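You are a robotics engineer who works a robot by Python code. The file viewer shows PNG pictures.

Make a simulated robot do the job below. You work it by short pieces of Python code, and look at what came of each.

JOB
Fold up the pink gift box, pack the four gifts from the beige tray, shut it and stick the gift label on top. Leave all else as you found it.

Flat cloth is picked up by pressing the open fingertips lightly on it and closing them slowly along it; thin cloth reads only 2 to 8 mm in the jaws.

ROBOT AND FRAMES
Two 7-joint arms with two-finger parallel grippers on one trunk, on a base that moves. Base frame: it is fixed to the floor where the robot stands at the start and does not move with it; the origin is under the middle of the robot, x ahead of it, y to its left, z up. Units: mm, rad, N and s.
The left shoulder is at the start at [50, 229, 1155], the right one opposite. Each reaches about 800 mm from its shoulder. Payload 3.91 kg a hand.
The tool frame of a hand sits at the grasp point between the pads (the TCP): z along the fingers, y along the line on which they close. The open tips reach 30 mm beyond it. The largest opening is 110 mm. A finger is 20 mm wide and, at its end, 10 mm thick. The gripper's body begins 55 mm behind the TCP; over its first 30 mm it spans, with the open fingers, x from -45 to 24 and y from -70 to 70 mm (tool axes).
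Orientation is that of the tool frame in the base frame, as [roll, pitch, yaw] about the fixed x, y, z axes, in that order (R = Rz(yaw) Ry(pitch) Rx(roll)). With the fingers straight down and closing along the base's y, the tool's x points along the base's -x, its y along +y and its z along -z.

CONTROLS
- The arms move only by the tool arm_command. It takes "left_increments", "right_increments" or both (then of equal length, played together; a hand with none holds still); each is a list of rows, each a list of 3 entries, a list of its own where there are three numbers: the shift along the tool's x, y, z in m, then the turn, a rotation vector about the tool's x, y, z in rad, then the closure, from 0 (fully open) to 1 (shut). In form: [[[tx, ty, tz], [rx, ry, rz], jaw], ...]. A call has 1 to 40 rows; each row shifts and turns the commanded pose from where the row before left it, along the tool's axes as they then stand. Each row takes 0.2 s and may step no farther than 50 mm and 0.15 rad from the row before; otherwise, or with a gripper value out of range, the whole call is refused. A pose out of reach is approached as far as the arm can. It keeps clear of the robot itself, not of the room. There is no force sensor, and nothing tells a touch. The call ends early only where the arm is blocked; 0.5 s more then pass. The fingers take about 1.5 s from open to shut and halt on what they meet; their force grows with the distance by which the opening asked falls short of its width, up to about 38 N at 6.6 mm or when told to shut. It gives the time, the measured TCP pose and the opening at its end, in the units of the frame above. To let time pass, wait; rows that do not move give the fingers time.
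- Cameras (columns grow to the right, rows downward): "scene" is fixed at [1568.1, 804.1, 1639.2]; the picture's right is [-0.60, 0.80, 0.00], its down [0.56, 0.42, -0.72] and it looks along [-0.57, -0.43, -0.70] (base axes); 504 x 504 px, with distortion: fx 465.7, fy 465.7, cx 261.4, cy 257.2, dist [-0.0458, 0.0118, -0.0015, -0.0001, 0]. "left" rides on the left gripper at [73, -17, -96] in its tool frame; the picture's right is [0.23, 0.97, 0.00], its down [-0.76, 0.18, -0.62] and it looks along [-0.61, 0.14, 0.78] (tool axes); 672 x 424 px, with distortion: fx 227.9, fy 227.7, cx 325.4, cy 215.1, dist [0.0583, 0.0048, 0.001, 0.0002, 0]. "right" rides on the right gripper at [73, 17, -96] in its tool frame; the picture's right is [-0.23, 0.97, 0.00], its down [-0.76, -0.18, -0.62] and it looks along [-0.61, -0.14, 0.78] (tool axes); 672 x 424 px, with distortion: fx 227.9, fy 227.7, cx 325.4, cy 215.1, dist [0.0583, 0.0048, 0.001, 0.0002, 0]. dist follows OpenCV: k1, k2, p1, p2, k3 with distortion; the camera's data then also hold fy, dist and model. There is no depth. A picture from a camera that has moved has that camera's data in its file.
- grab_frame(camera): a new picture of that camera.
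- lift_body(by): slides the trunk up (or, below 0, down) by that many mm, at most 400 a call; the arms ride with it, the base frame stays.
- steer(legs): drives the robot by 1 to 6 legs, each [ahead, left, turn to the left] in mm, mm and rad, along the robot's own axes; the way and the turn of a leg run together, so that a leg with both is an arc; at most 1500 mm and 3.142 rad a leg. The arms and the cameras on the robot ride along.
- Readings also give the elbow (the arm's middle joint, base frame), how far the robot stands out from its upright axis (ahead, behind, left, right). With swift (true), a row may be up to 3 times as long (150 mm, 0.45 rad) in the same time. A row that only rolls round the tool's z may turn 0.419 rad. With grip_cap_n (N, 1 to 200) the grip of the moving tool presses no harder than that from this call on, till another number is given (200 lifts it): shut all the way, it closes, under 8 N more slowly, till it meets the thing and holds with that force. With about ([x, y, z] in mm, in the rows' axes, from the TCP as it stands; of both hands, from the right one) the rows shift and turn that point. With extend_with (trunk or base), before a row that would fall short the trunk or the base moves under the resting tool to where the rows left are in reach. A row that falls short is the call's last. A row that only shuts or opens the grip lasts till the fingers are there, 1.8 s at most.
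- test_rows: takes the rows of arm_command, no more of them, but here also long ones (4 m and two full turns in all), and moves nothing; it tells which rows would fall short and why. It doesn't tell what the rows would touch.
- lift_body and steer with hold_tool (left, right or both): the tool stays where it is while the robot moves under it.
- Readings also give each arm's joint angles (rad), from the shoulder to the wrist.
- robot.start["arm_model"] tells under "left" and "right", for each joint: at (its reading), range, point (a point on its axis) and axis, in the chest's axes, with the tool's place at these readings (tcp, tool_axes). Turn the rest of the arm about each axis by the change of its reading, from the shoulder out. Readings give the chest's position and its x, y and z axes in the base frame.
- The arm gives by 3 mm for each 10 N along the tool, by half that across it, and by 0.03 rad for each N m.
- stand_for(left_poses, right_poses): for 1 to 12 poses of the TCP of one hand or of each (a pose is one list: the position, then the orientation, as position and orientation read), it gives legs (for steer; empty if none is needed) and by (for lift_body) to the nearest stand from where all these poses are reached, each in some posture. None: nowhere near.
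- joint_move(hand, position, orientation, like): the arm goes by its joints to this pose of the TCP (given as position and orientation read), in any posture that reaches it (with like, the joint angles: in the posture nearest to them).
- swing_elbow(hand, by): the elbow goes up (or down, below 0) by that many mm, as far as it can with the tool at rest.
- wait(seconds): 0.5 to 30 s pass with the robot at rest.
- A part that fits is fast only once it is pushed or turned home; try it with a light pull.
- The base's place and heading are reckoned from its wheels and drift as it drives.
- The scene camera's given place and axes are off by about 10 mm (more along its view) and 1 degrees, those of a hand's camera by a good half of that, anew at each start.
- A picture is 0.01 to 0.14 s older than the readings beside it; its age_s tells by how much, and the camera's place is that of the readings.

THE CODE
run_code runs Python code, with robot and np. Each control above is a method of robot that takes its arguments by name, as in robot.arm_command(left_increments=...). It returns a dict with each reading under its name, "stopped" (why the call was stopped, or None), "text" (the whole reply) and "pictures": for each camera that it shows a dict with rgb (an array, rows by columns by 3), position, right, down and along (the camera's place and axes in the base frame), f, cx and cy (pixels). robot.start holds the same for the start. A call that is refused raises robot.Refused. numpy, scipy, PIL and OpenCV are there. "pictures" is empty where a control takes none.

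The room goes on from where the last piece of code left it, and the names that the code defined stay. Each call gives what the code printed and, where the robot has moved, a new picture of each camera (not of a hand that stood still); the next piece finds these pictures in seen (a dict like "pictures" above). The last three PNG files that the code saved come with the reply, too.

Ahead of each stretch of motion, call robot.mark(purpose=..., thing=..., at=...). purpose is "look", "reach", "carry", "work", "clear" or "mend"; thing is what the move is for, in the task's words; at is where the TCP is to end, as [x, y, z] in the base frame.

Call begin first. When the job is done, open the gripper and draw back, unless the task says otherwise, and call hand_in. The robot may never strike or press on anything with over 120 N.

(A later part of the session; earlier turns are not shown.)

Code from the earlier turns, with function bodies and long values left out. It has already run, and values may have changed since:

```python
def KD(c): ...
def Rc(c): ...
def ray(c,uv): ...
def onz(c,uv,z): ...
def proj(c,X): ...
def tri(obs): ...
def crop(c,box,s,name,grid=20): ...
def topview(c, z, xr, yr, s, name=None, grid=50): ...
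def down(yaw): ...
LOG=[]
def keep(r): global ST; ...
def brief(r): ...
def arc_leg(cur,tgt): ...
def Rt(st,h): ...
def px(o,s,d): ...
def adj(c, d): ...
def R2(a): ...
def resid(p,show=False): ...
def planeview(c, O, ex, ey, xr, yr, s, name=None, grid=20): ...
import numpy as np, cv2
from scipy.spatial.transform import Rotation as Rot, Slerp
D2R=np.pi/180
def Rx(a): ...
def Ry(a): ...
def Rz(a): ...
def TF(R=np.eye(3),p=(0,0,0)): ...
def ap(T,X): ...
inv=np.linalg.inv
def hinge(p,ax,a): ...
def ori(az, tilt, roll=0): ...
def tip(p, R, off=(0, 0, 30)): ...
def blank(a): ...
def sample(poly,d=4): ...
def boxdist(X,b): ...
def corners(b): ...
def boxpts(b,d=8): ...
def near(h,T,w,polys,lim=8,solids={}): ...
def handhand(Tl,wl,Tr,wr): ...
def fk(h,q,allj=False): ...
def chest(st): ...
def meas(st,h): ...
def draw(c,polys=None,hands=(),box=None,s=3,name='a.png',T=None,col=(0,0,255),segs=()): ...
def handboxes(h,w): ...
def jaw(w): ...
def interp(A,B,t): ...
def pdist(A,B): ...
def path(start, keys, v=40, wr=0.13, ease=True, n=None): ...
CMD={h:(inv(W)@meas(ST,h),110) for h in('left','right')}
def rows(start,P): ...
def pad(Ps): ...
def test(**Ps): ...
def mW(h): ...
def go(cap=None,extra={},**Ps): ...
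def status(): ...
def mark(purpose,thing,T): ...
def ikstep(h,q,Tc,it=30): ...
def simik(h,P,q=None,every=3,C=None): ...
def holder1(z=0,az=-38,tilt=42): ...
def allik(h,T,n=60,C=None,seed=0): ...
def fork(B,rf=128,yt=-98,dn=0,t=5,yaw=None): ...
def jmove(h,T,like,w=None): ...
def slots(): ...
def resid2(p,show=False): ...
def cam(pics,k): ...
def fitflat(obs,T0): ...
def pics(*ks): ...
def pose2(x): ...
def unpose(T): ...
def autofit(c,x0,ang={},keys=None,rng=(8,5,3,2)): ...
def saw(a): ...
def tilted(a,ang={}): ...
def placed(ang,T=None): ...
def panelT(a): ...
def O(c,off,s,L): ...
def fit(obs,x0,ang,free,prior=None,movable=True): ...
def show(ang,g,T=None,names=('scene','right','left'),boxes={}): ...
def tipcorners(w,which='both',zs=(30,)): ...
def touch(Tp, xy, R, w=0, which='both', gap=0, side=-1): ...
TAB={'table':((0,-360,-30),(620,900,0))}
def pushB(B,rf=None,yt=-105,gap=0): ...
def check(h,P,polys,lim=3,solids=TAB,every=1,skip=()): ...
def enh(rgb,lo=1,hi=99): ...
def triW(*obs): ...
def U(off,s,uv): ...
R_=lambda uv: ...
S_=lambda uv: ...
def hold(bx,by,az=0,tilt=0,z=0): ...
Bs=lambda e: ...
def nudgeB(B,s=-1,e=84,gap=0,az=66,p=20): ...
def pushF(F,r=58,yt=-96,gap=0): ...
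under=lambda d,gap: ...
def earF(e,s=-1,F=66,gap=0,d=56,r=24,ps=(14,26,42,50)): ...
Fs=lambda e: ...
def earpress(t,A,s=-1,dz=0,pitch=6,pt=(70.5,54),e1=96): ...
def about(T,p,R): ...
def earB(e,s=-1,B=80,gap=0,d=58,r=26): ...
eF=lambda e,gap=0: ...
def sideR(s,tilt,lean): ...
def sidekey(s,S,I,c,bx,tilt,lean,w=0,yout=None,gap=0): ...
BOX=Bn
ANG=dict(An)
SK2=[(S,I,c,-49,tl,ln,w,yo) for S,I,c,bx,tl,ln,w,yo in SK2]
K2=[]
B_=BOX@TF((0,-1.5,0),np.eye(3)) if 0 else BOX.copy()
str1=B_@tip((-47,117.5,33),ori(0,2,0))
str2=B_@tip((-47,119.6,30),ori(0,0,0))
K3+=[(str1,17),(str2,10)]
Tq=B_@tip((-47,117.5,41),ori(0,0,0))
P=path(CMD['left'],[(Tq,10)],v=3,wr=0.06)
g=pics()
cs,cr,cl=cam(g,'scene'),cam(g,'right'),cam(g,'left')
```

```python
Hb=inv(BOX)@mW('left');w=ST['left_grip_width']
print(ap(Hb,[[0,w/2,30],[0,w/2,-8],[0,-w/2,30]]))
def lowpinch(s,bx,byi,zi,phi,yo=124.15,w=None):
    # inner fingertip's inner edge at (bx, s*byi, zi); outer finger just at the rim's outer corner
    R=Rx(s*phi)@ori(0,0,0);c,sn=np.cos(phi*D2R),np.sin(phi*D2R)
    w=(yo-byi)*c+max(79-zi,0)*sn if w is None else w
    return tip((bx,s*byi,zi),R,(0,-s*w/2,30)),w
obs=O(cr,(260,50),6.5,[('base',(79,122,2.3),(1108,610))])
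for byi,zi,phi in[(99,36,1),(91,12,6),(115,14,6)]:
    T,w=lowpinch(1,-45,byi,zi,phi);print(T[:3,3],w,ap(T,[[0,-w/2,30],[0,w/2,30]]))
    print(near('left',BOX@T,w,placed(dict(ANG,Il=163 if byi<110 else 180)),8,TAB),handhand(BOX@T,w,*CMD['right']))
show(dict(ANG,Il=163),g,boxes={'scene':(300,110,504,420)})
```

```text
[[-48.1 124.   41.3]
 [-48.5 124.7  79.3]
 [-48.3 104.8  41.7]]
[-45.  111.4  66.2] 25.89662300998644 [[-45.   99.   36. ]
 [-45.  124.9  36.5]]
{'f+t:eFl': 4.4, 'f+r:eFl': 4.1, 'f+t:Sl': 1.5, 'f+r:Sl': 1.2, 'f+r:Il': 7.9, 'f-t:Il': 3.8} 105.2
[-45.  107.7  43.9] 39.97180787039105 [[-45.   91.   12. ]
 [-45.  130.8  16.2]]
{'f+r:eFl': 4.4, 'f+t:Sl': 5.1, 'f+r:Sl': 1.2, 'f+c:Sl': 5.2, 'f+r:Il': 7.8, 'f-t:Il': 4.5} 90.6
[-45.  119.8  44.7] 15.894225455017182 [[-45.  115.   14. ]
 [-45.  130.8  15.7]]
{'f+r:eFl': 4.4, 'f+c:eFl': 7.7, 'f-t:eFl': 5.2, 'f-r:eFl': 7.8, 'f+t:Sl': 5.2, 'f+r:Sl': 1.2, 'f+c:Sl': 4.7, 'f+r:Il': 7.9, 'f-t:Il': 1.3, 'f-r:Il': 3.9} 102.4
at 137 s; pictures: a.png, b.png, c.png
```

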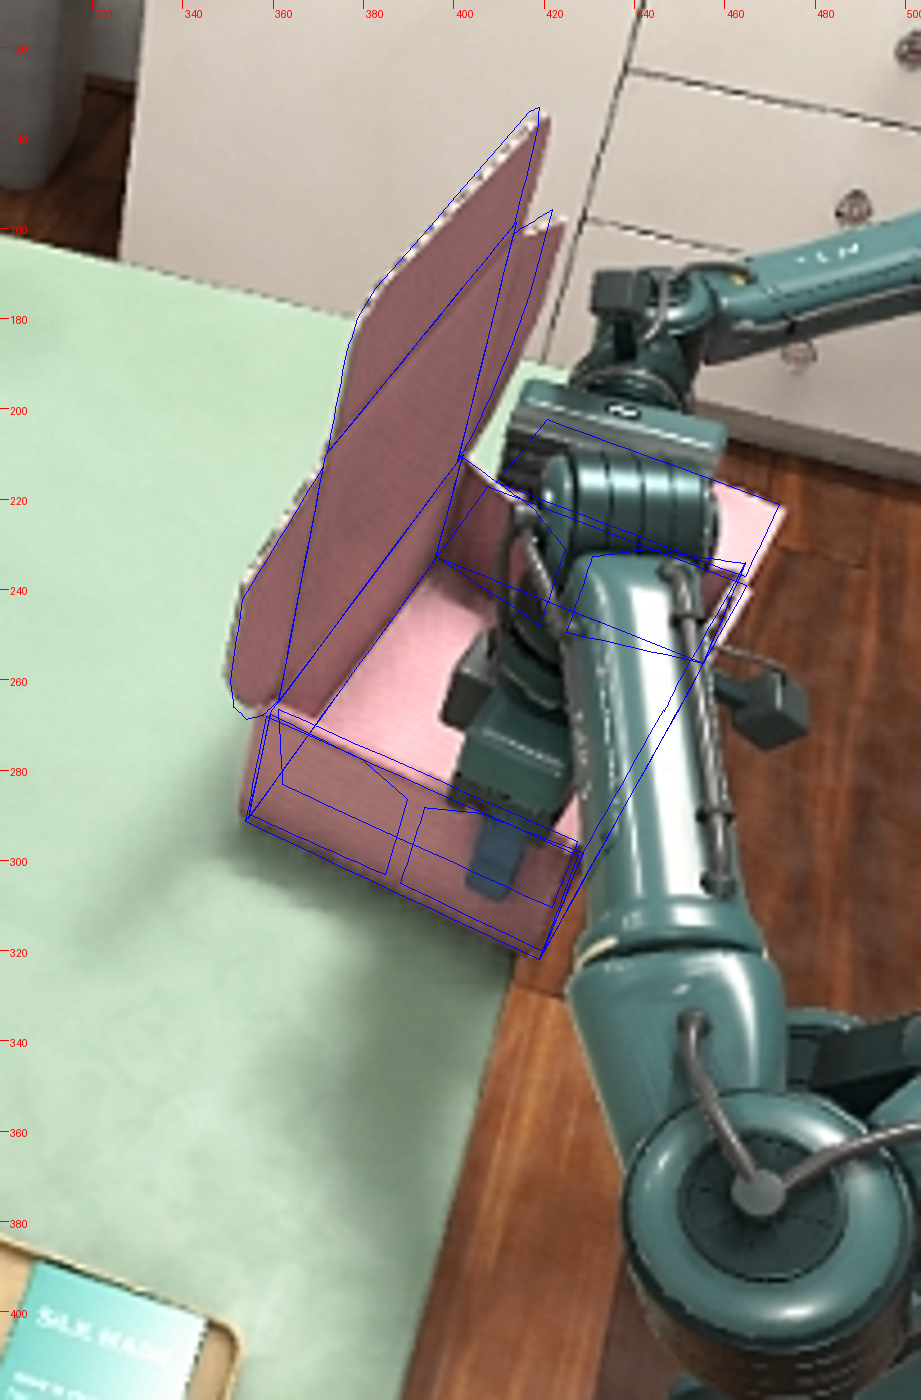

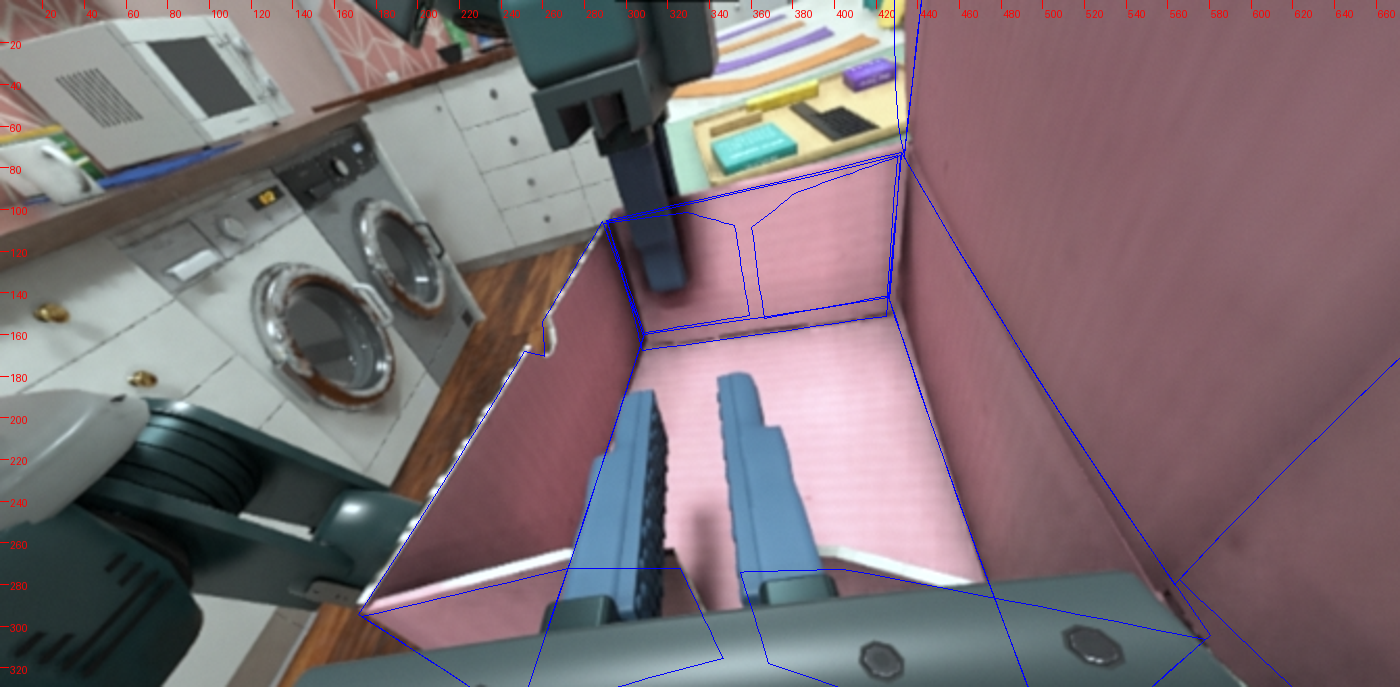

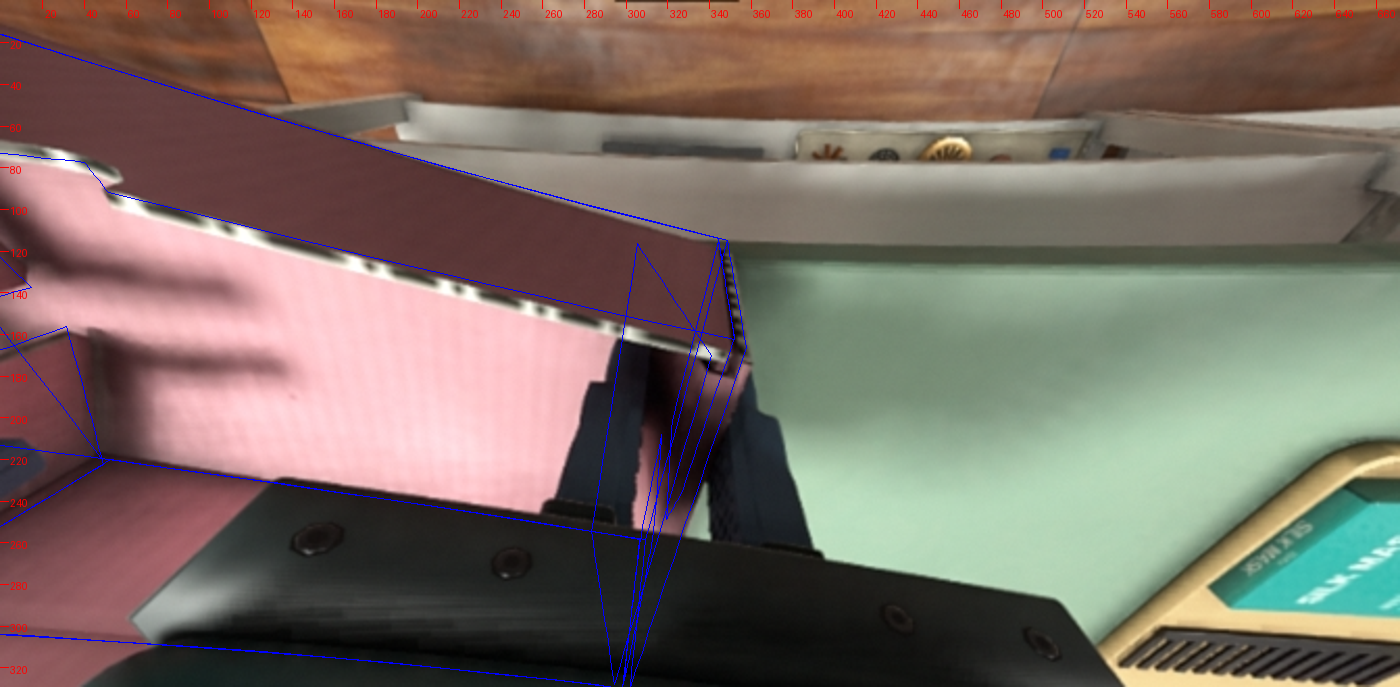

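```python
def BP(k): return (BOX@k[0],k[1])
k0=BP(lowpinch(1,-46,100,41,1));k1=BP(lowpinch(1,-45,96,30,3));k2=BP(lowpinch(1,-45,91,13,6));k3=BP(lowpinch(1,-45,115,15,6))
P=path(CMD['left'],[k0],n=2)+path(k0,[k1,k2],v=8,wr=0.06)+[k2]+path(k2,[k3],n=6)+[(k3[0],k3[1]-4),(k3[0],k3[1]-7.5),(k3[0],k3[1]-7.5)]
print(len(P),[round(float(w),1) for T,w in P]);test(left=P)
mark('work','gift box: press left inner wall out',P[-1][0])
go(left=P)
g=pics();cs,cr,cl=cam(g,'scene'),cam(g,'right'),cam(g,'left')
crop(cr,(260,50,470,190),6.5,'a.png');crop(cl,(240,90,420,270),6,'b.png')
```

```text
17 [17.4, 24.8, 26.6, 30.3, 34.1, 37.9, 39.9, 39.9, 37.5, 32.6, 27.8, 23.0, 18.2, 15.8, 11.8, 8.3, 8.3]
every row is in reach
left W [ 20.4 113.9  48.2] err [-2.6 -3.3  2.5] rot [-2.5  0.1 -0.4] w 11.7 q [1.05, 0.61, -1.29, 1.96, 1.13, -1.75, 1.09]
right W [ 24.6 -91.2  79.1] err [1.7 0.7 3.7] rot [-0.2 -0.2  0.1] w 18.1 q [0.49, 0.83, -0.89, 1.72, -0.72, 0.87, -1.62]
t 141.2 chest [-376.     4.9  336.6]
at 141 s; pictures: scene, left, a.png, b.png
```

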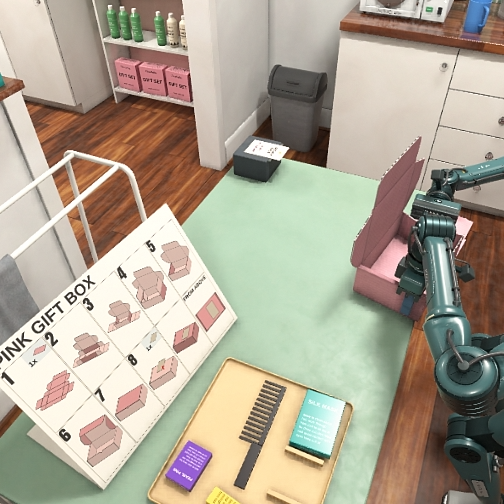

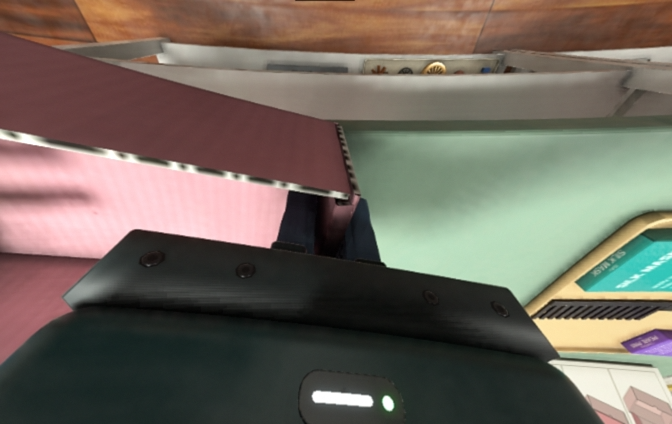

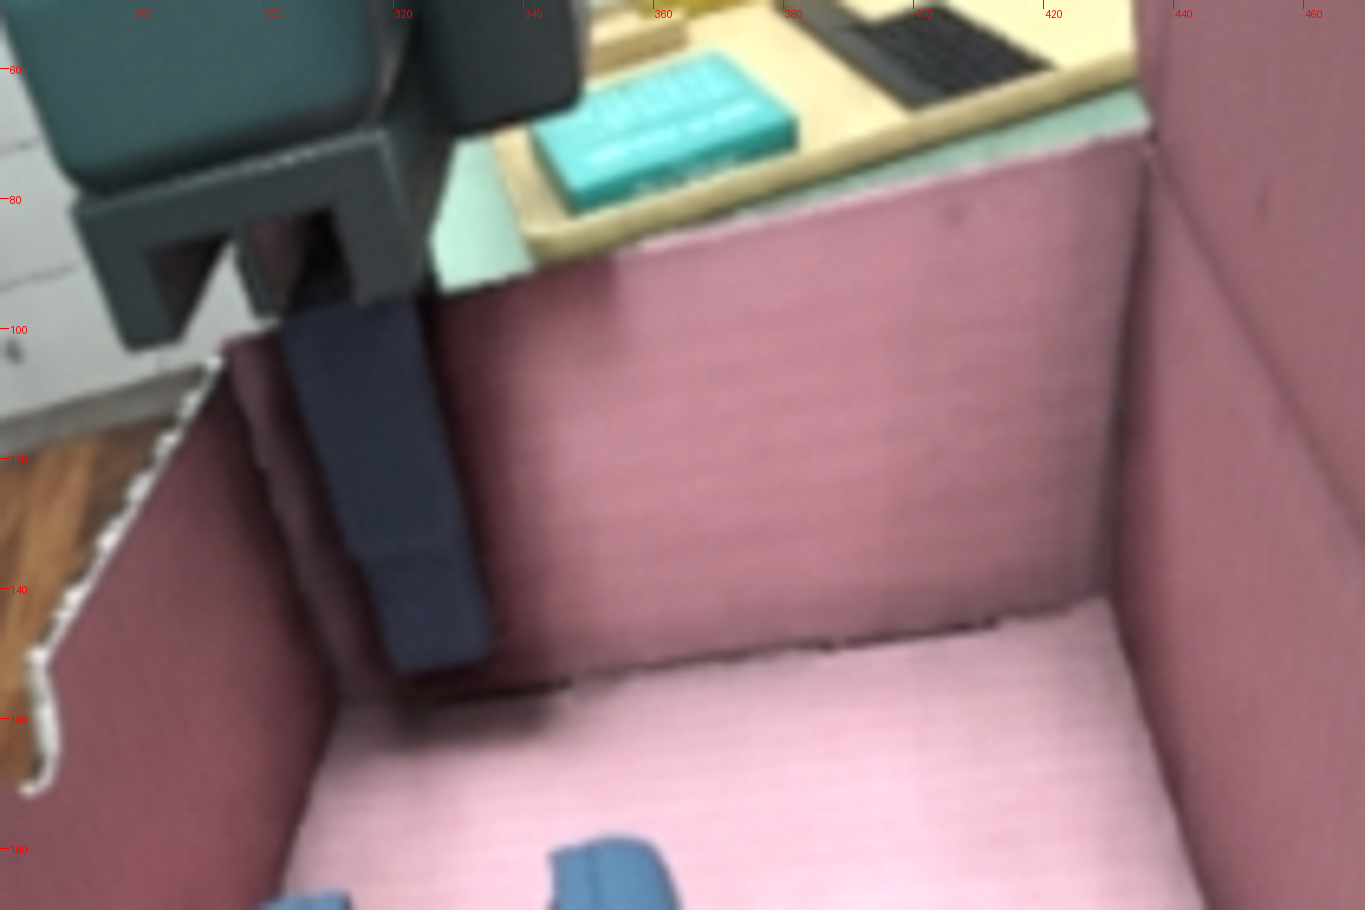

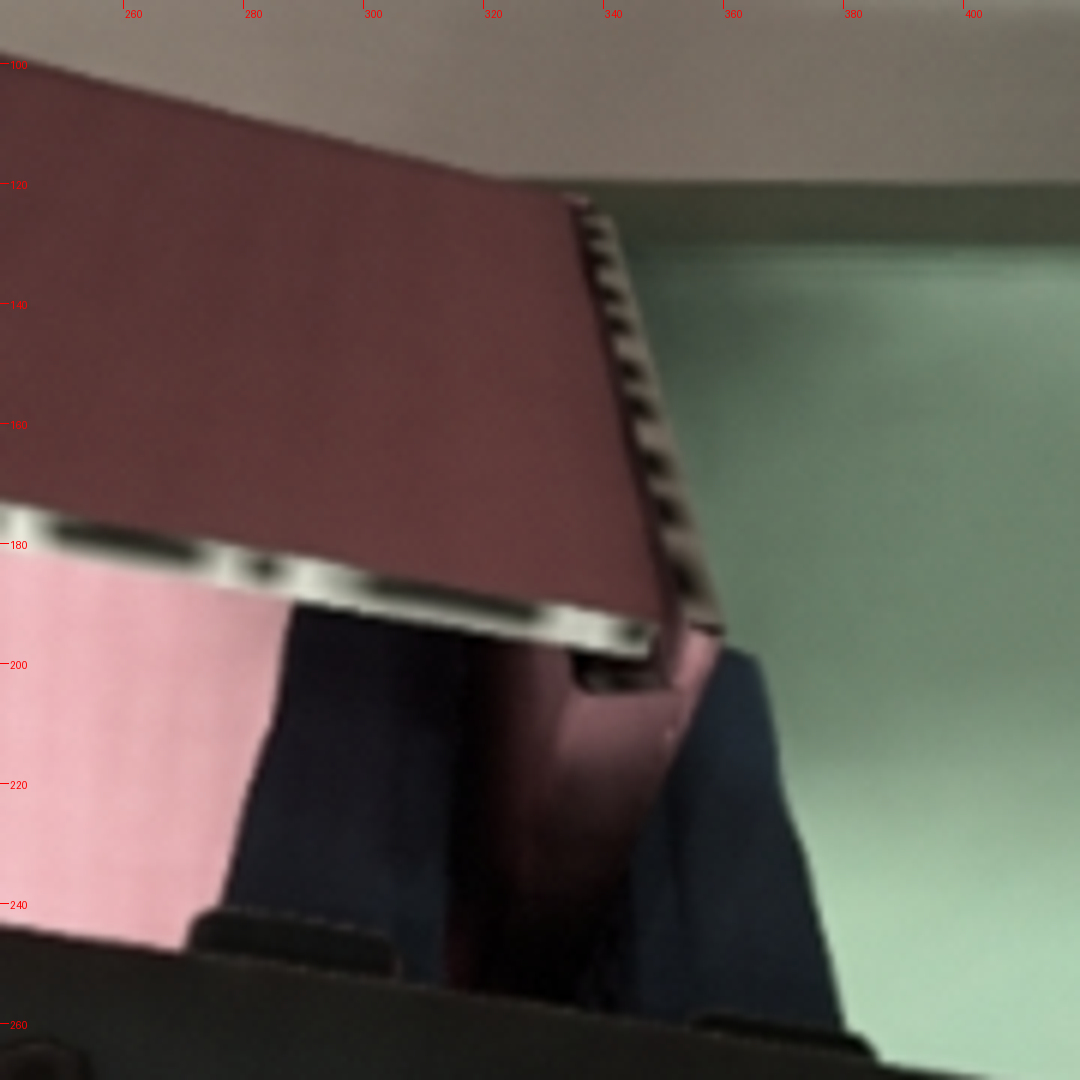

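```python
print(ST['text']);print([k for k in ST.keys()])
for r in LOG[-4:]:
    try: print('---',r['text'][:600])
    except Exception as e: print(type(r),e)
crop(cr,(310,130,440,170),11,'a.png')
```

```text
time: 141.2
left_position: [862.9, 664.8, 867.7]
left_orientation: [3.08, 0.006, 1.613]
left_grip_width: 11.7
left_joint angles: [1.047, 0.609, -1.286, 1.955, 1.133, -1.747, 1.091]
left_elbow: [1102.6, 827.2, 1027.4]
right_position: [664.6, 612.1, 898.6]
right_orientation: [-2.937, -1.46, 0.001]
right_grip_width: 18.1
right_joint angles: [0.487, 0.831, -0.89, 1.724, -0.716, 0.874, -1.616]
right_elbow: [258.3, 767.7, 966.6]
left joints allow a turn about the tool's z of: [4.189, -1.92]
trunk travel left (down, up): [-375.0, 128.0]
robot x, y, heading: [664.6, 1025.4, -1.366]
stands out: [459.0, 295.0, 455.0, 522.0]
chest position: [663.1, 1024.1, 1156.1]
chest axes: [[0.2054, -0.9787, 0.0008], [0.9787, 0.2054, 0.0], [-0.0002, 0.0008, 1.0]]
['stopped', 'text', 'time', 'left_position', 'left_orientation', 'left_grip_width', 'left_joint angles', 'left_elbow', 'right_position', 'right_orientation', 'right_grip_width', 'right_joint angles', 'right_elbow', "left joints allow a turn about the tool's z of", 'trunk travel left (down, up)', 'robot x, y, heading', 'stands out', 'chest position', 'chest axes', 'pictures']
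--- time: 132.3
left_position: [861.9, 671.9, 927.2]
left_orientation: [-2.877, 0.135, 1.657]
left_grip_width: 58.0
left_joint angles: [0.707, 0.635, -0.719, 2.15, 1.126, -1.798, 0.963]
left_elbow: [1101.9, 885.2, 969.2]
right_position: [664.4, 612.4, 897.8]
right_orientation: [-2.895, -1.464, -0.046]
right_grip_width: 17.8
right_joint angles: [0.487, 0.831, -0.888, 1.724, -0.712, 0.876, -1.611]
right_elbow: [261.2, 771.1, 964.4]
left joints allow a turn about the tool's z of: [4.014, -2.094]
trunk travel left (down, up): [-375.0, 128.0]
robot x, y, heading: [664.6, 1025.4, -1.366]
stands out: [46
--- time: 135.5
left_position: [858.9, 665.6, 889.2]
left_orientation: [-3.114, 0.017, 1.61]
left_grip_width: 19.7
left_joint angles: [0.972, 0.62, -1.131, 2.002, 1.155, -1.782, 1.054]
left_elbow: [1102.8, 838.8, 1013.2]
right_position: [664.5, 612.0, 898.2]
right_orientation: [-2.907, -1.467, -0.032]
right_grip_width: 17.8
right_joint angles: [0.487, 0.831, -0.888, 1.724, -0.712, 0.874, -1.613]
right_elbow: [261.2, 771.1, 964.4]
left joints allow a turn about the tool's z of: [4.189, -2.094]
trunk travel left (down, up): [-375.0, 128.0]
robot x, y, heading: [664.5, 1025.4, -1.366]
stands out: [45
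--- time: 137.0
left_position: [861.8, 666.3, 891.0]
left_orientation: [-3.124, 0.011, 1.61]
left_grip_width: 19.2
left_joint angles: [1.025, 0.634, -1.187, 1.997, 1.189, -1.756, 1.07]
left_elbow: [1108.2, 834.4, 1030.7]
right_position: [665.0, 611.9, 898.9]
right_orientation: [-2.908, -1.464, -0.03]
right_grip_width: 17.8
right_joint angles: [0.485, 0.829, -0.89, 1.723, -0.714, 0.876, -1.616]
right_elbow: [260.1, 771.4, 968.5]
left joints allow a turn about the tool's z of: [4.189, -1.92]
trunk travel left (down, up): [-375.0, 128.0]
robot x, y, heading: [664.6, 1025.4, -1.366]
stands out: [460.0
--- time: 141.2
left_position: [862.9, 664.8, 867.7]
left_orientation: [3.08, 0.006, 1.613]
left_grip_width: 11.7
left_joint angles: [1.047, 0.609, -1.286, 1.955, 1.133, -1.747, 1.091]
left_elbow: [1102.6, 827.2, 1027.4]
right_position: [664.6, 612.1, 898.6]
right_orientation: [-2.937, -1.46, 0.001]
right_grip_width: 18.1
right_joint angles: [0.487, 0.831, -0.89, 1.724, -0.716, 0.874, -1.616]
right_elbow: [258.3, 767.7, 966.6]
left joints allow a turn about the tool's z of: [4.189, -1.92]
trunk travel left (down, up): [-375.0, 128.0]
robot x, y, heading: [664.6, 1025.4, -1.366]
stands out: [459.0,
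at 141 s; pictures: a.png
```

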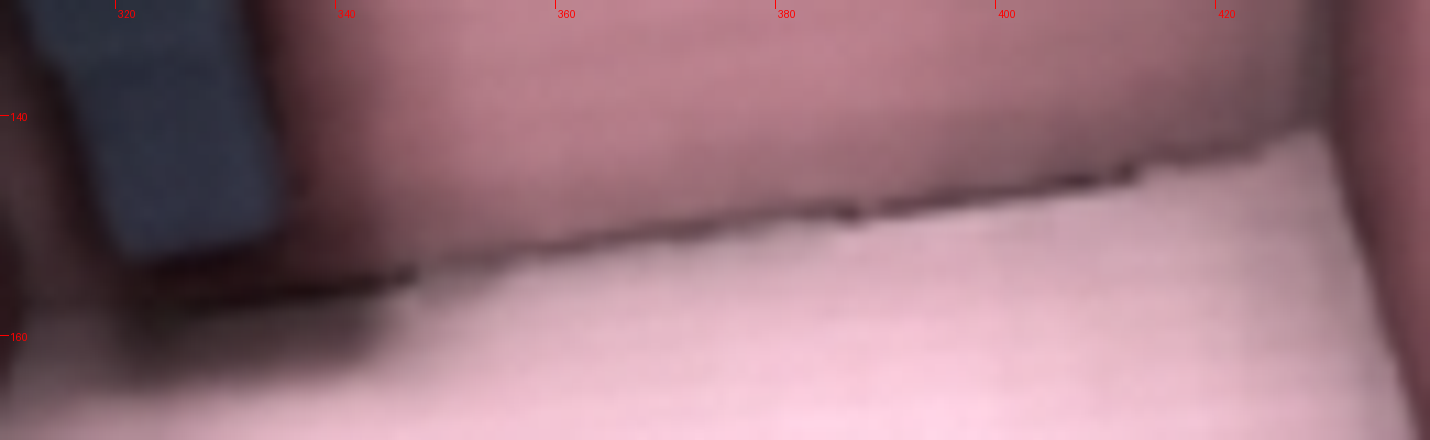

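```python
obs=O(cl,(240,90),6,[('base',(-79,123),(578,200)),('Sl',(-79,200.5),(706,630)),('F',(-157,120),(655,640))])
obs+=O(cr,(260,50),6.5,[('F',(-157,120),(215,360)),('B',(157.5,120),(1150,140)),('Il',(73,283.6,0),(1105,598)),('Il',(-73,283.6,0),(340,706))])
Bn,An=fit(obs,unpose(BOX),dict(ANG,Il=180),['F','B','Sl'])
for p in[(-76,116.2,79.8),(-76,123,79.8),(-76,116.6,83.2),(-76,115,78.6),(-76,115.4,82)]:
    print(p,((proj(cl,ap(Bn,p))[0]+.5-(240,90))*6).round(),((proj(cr,ap(Bn,p))[0]+.5-(260,50))*6.5).round())
for p in[(76,116.2,79.8),(76,116.6,83.2),(0,116.2,79.8),(0,116.6,83.2),(0,124,79.8)]:
    print(p,((proj(cr,ap(Bn,p))[0]+.5-(260,50))*6.5).round())
Hb=inv(Bn)@mW('left');w=ST['left_grip_width']
print(ap(Hb,[[0,w/2,30],[0,w/2,-31],[0,-w/2,30]]))
draw(cl,placed(An,Bn),box=(300,160,380,220),s=16,name='a.png');draw(cr,placed(An,Bn),box=(280,55,450,170),s=8,name='b.png')
```

```text
pose [50.4 -8.7 -9.8] {'F': 90.6, 'B': 90.3, 'Sl': 89.8} 
res [ 1.2  0.6  0.1 -0.  -0.6 -0.4  0.5 -0.6 -0.2 -1.  -4.6  1.9  2.1  2.8]
(-76, 116.2, 79.8) [-1246.   321.] [1644158. 3106517.]
(-76, 123, 79.8) [-1250.   311.] [1382856. 2641188.]
(-76, 116.6, 83.2) [-1252.   323.] [1838782. 3473577.]
(-76, 115, 78.6) [-1243.   322.] [1625288. 3065948.]
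(-76, 115.4, 82) [-1249.   324.] [1816796. 3426541.]
(76, 116.2, 79.8) [50957. 79277.]
(76, 116.6, 83.2) [53075. 82503.]
(0, 116.2, 79.8) [200400. 343181.]
(0, 116.6, 83.2) [213820. 365991.]
(0, 124, 79.8) [175629. 304355.]
[[-50.2 123.4  18.6]
 [-50.6 119.7  79.5]
 [-50.5 111.7  17.9]]
at 141 s; pictures: a.png, b.png
```

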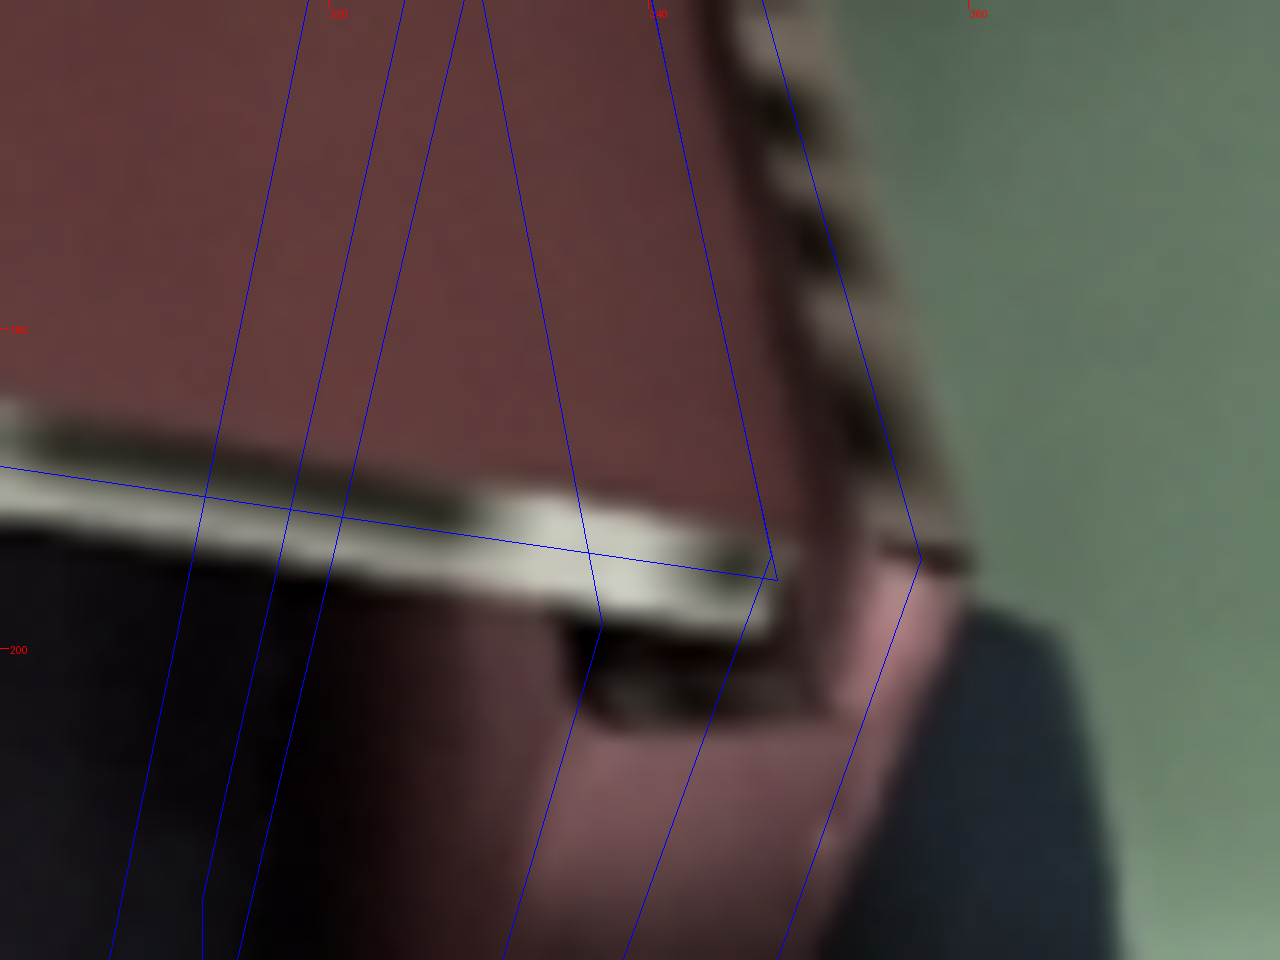

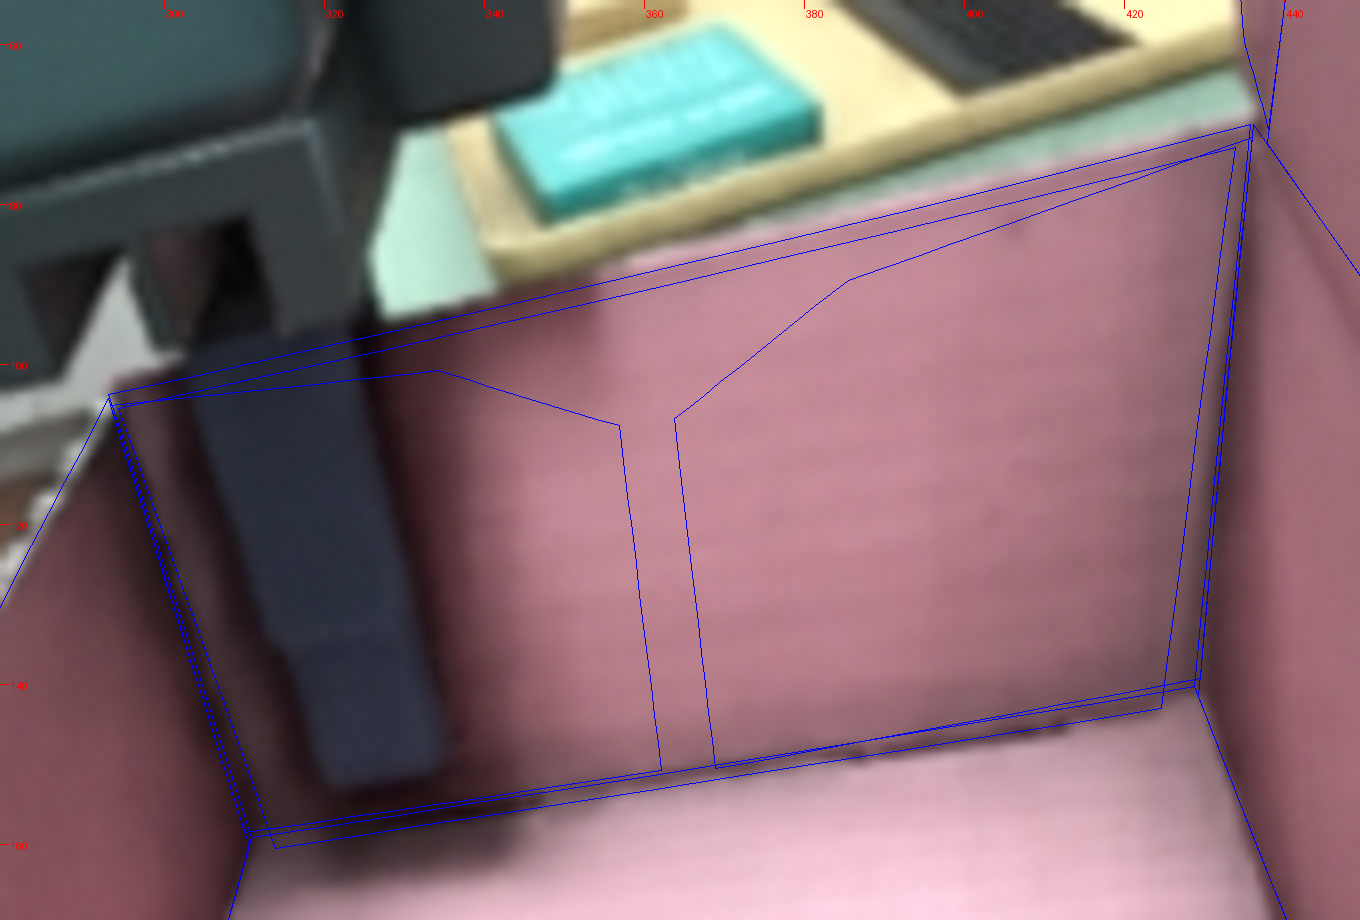

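```python
BOX=Bn;ANG=dict(An,Sl=90.5)
M=mW('left');Hb=inv(BOX)@M
c0=ap(Hb,[0,0,-31]);print(c0)
R1=Rx(1)@ori(0,0,0)
def held(dz,dy=0): return BOX@tip(c0+np.array([0.5,1.6+dy,dz]),R1,(0,0,-31))
w=CMD['left'][1]
P=path(CMD['left'],[(held(-2),w),(held(-11),w)],v=3,wr=0.03)
print(len(P));test(left=P)
mark('work','gift box: press left inner wall down',P[-1][0])
go(left=P+[P[-1]])
g=pics();cs,cr,cl=cam(g,'scene'),cam(g,'right'),cam(g,'left')
draw(cl,placed(ANG),box=(300,160,380,230),s=14,name='a.png');draw(cr,placed(ANG),box=(280,55,450,170),s=8,name='b.png')
```

```text
[-50.8 113.8  79.1]
19
every row is in reach
left W [ 22.2 115.   44.7] err [1.5 0.9 7.6] rot [-0.5 -0.3 -0.2] w 10.1 q [1.02, 0.63, -1.26, 1.96, 1.14, -1.7, 1.09]
right W [ 24.5 -91.   79.2] err [1.5 0.9 3.8] rot [-0.2 -0.2 -0. ] w 18.4 q [0.49, 0.83, -0.89, 1.72, -0.72, 0.88, -1.61]
t 145.4 chest [-376.6    4.   336.5]
at 145 s; pictures: scene, left, a.png, b.png
```

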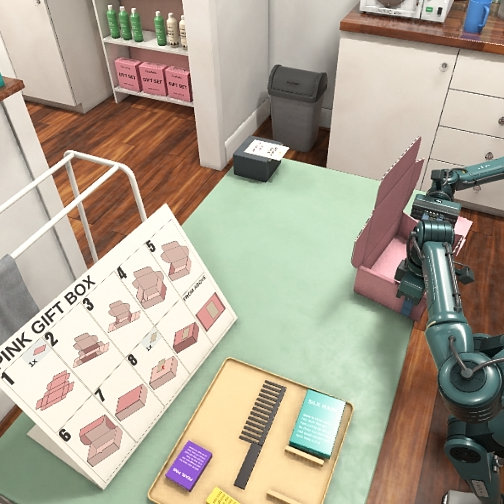

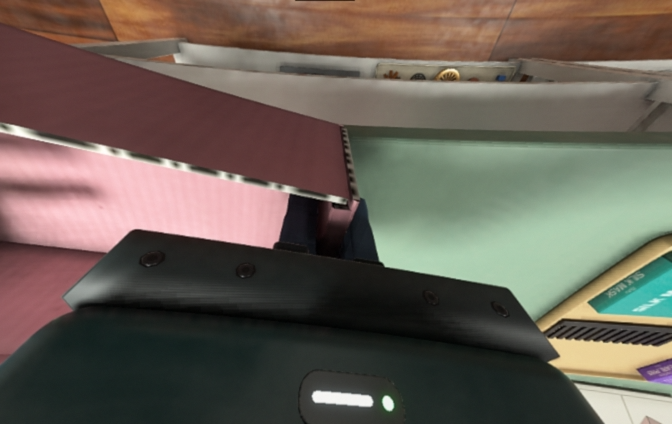

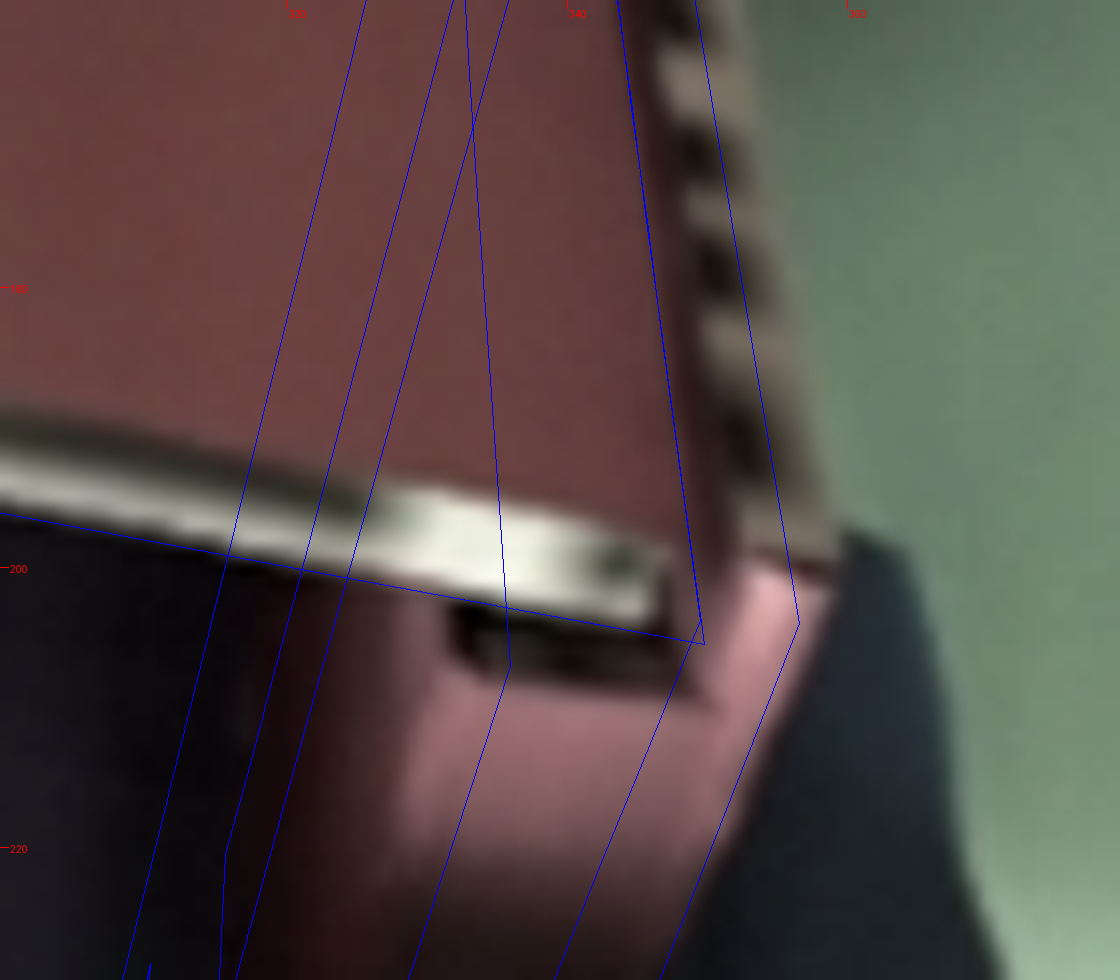

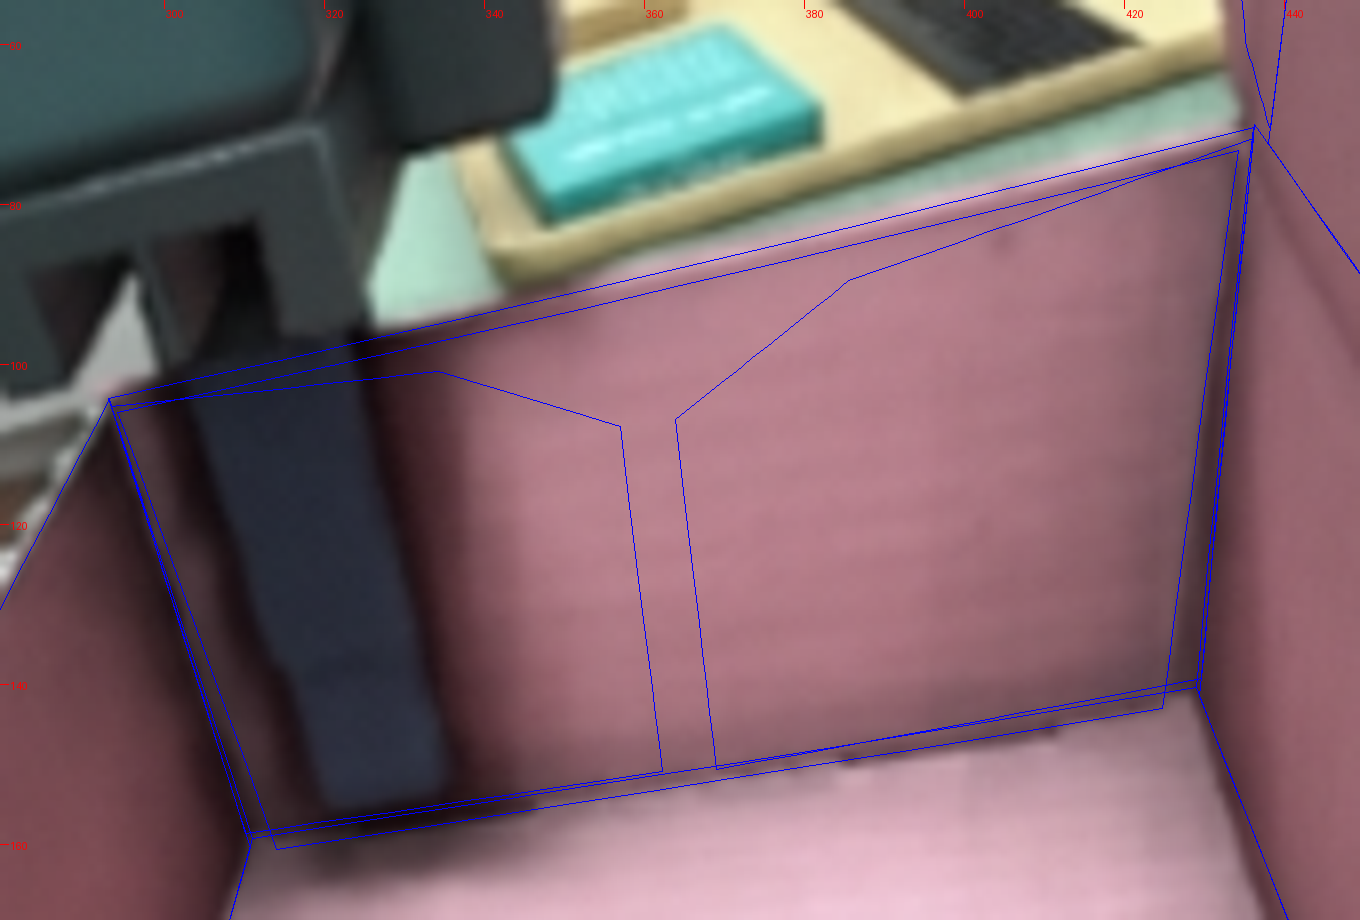

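```python
obs=O(cl,(300,160),14,[('Sl',(-79,200.5),(790,560)),('F',(-157,120),(655,590))])
obs+=O(cr,(280,55),8,[('F',(-157,120),(100,410)),('B',(157.5,120),(1245,135))])
Bn,An=fit(obs,unpose(BOX),ANG,[])
ap_=autofit
RK=[(0,0,48,-52,22,97,60,None),(8,5,48,-51,22,96,60,None),(22,9,48,-50,21,92,60,None),(40,11,48,-49,20,84,60,None),(58,12,47,-49,19,73,60,None),(75,13,46,-49,17,62,60,None),(90,14,45,-49,15,51,60,None)]+SK2
def rkeys(B):
    out=[]
    for S,I,c,bx,tl,ln,w,yo in RK:
        T,w=sidekey(-1,S,I,c,bx,tl,ln,w,yo);out.append((B@T,float(w)))
    return out
KR=rkeys(Bn)
H0=CMD['right'][0];Hb=inv(Bn)@H0
print(Hb)
def sh(T,d,B=None):
    T=T.copy();T[:3,3]+=(np.eye(3) if B is None else B[:3,:3])@np.array(d,float);return T
a1=sh(H0,(0,-12,16),Bn)
Rend=(inv(Bn)@KR[0][0])[:3,:3]
def Rmid(t): return Slerp([0,1],Rot.from_matrix([Hb[:3,:3],Rend]))(t).as_matrix()
a2=Bn@tip((-25,-150,88),Rmid(.15))
a3=Bn@tip((-85,-240,55),Rmid(.6))
a4=sh(KR[0][0],(-48,-22,8),Bn)
a5=sh(KR[0][0],(-30,-12,-12),Bn)
a6=sh(KR[0][0],(-2,-1,-10),Bn)
PRa=path(CMD['right'],[(a1,18),(a2,22),(a3,45),(a4,60),(a5,60),(a6,60)],v=30,wr=0.135)
print(len(PRa));q=simik('right',PRa);
a=dict(ANG,eFr=85,eBr=85);check('right',PRa,placed(a,Bn),6,TAB)
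PRb=path((a6,60),KR,v=14,wr=0.1);print(len(PRb));simik('right',PRb,q=q)
print(test(right=PRa))
```

```text
pose [ 47.4 -10.3 -10.4] {} 
res [-1.5  0.4  1.2 -0.4 -0.3 -0.6  0.  -0.1]
[[  0.    1.   -0.1  -9.3]
 [  0.1   0.1   1.  -84.7]
 [  1.   -0.   -0.1  75.4]
 [  0.    0.    0.    1. ]]
17
0 [0.48, 0.86, -0.87, 1.75, -0.7, 0.88, -1.61] 0.0 0.0 el [ 160. -455. -183.]
3 [0.23, 1.1, -0.66, 1.84, -0.56, 0.92, -1.95] 0.0 0.0 el [ 101. -499. -145.]
6 [-0.25, 1.23, -0.36, 1.95, -0.36, 0.82, -2.61] 0.0 0.0 el [  41. -519. -110.]
9 [-0.66, 0.81, 0.19, 1.93, -0.7, 1.05, -2.83] 0.0 0.0 el [ -64. -456. -179.]
12 [-0.42, 0.12, 0.58, 1.7, -1.21, 1.64, -3.0] 0.1 0.07 el [ -59. -278. -287.]
15 [-0.17, -0.04, 0.78, 1.43, -1.44, 1.86, -3.0] 0.0 0.36 el [  12. -230. -308.]
16 [-0.14, -0.04, 0.76, 1.42, -1.46, 1.84, -3.0] 0.0 0.35 el [  21. -230. -309.]
2 [   2.4 -154.2   91.8] {'f-t:eFr': 1.4}
28
0 [-0.14, -0.05, 0.76, 1.45, -1.45, 1.83, -3.0] 0.0 0.33 el [  21. -228. -309.]
3 [-0.18, -0.05, 0.74, 1.64, -1.44, 1.8, -3.0] 0.0 0.19 el [  10. -226. -308.]
6 [-0.22, -0.03, 0.68, 1.85, -1.46, 1.73, -3.0] 0.0 0.06 el [  -3. -233. -306.]
9 [-0.24, 0.01, 0.6, 2.06, -1.56, 1.66, -2.92] 0.0 0.0 el [  -9. -244. -305.]
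12 [-0.23, 0.09, 0.48, 2.26, -1.73, 1.62, -2.74] 0.0 0.0 el [  -3. -266. -304.]
15 [-0.13, 0.18, 0.28, 2.39, -1.97, 1.67, -2.52] 0.0 0.0 el [  29. -289. -304.]
18 [0.05, 0.38, -0.04, 2.45, -2.16, 1.71, -2.22] 0.0 0.0 el [  85. -344. -287.]
21 [0.39, 0.6, -0.46, 2.4, -2.19, 1.76, -1.92] 0.0 0.0 el [ 165. -396. -235.]
24 [0.81, 0.64, -0.95, 2.25, -2.09, 1.79, -1.69] 0.0 0.0 el [ 245. -401. -170.]
27 [1.06, 0.62, -1.32, 2.13, -2.02, 1.74, -1.58] 0.0 0.0 el [ 283. -393. -124.]
right hand would fall short: row 14, 15, 16 (row 14: joint 7 at its end (1 is at the shoulder); short by 20.0 mm and 0.14 rad; another posture of the arm reaches the last pose; with extend_with the robot looks for a place from which the rows are in reach)
None
at 145 s; pictures: scene
```

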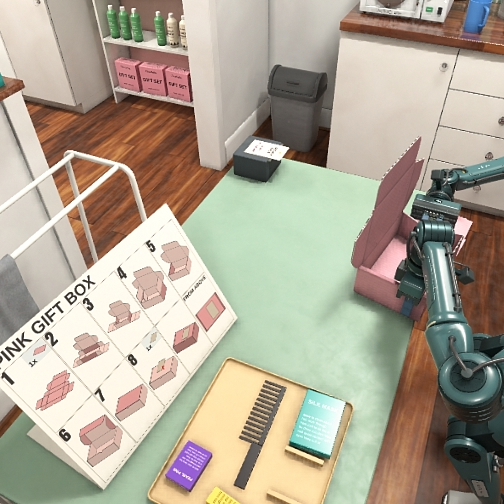

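```python
print([ (j['range']) for j in robot.start['arm_model']['right']['joints']] if 'joints' in robot.start['arm_model']['right'] else robot.start['arm_model']['right'].keys())
Q=allik('right',a6)
print(Q if not isinstance(Q,(list,np.ndarray)) else np.round(np.array([q if np.ndim(q)==1 else q[0] for q in Q]),2))
```

```text
dict_keys(['at', 'range', 'point', 'axis', 'slides', 'tcp', 'tool_axes'])
[[-0.4  0.6 -0.   1.4  2.5 -1.2 -0.6]
 [-0.2  0.1  0.6  1.4  1.9 -1.7 -0.2]
 [-0.2  0.1  0.6  1.4  1.9 -1.7 -0.2]
 [-0.2  0.1  0.6  1.4  1.9 -1.7 -0.2]
 [-0.2  0.1  0.6  1.4  1.9 -1.7 -0.2]
 [-0.2  0.1  0.6  1.4  1.9 -1.7 -0.2]
 [-0.2  0.1  0.6  1.4  1.9 -1.7 -0.2]
 [-0.2  0.1  0.6  1.4  1.9 -1.7 -0.2]
 [-0.2  0.1  0.6  1.4  1.8 -1.7 -0.2]
 [ 0.4  1.1 -1.6  1.4 -2.6 -1.2 -1.4]
 [ 0.4  1.1 -1.6  1.4 -2.6 -1.2 -1.4]
 [ 0.4  1.1 -1.6  1.4 -2.6 -1.2 -1.4]
 [ 0.4  1.1 -1.6  1.4 -2.5 -1.2 -1.4]
 [ 0.8  1.1 -2.2  1.4 -2.3 -1.4 -1.5]
 [ 0.8  1.1 -2.2  1.4 -2.3 -1.4 -1.5]
 [ 0.8  1.1 -2.2  1.4 -2.3 -1.4 -1.5]
 [ 0.8  1.1 -2.2  1.4 -2.3 -1.4 -1.5]
 [-0.3  0.2  0.5  1.4 -1.2  1.6  2.9]
 [-0.3  0.9 -0.5  1.4 -0.1  1.1  2.2]
 [-0.1  1.  -0.7  1.4  0.1  1.1  2.1]
 [-0.   1.1 -1.   1.4  0.3  1.1  2. ]
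 [ 0.4  1.1 -1.5  1.4  0.6  1.2  1.8]
 [ 0.5  1.1 -1.6  1.4  0.6  1.2  1.8]
 [ 0.8  1.1 -2.1  1.4  0.8  1.3  1.7]
 [ 0.8  1.1 -2.1  1.4  0.8  1.3  1.7]
 [ 0.8  1.1 -2.2  1.4  0.9  1.4  1.6]]
at 145 s; pictures: none, as the robot has not moved
```

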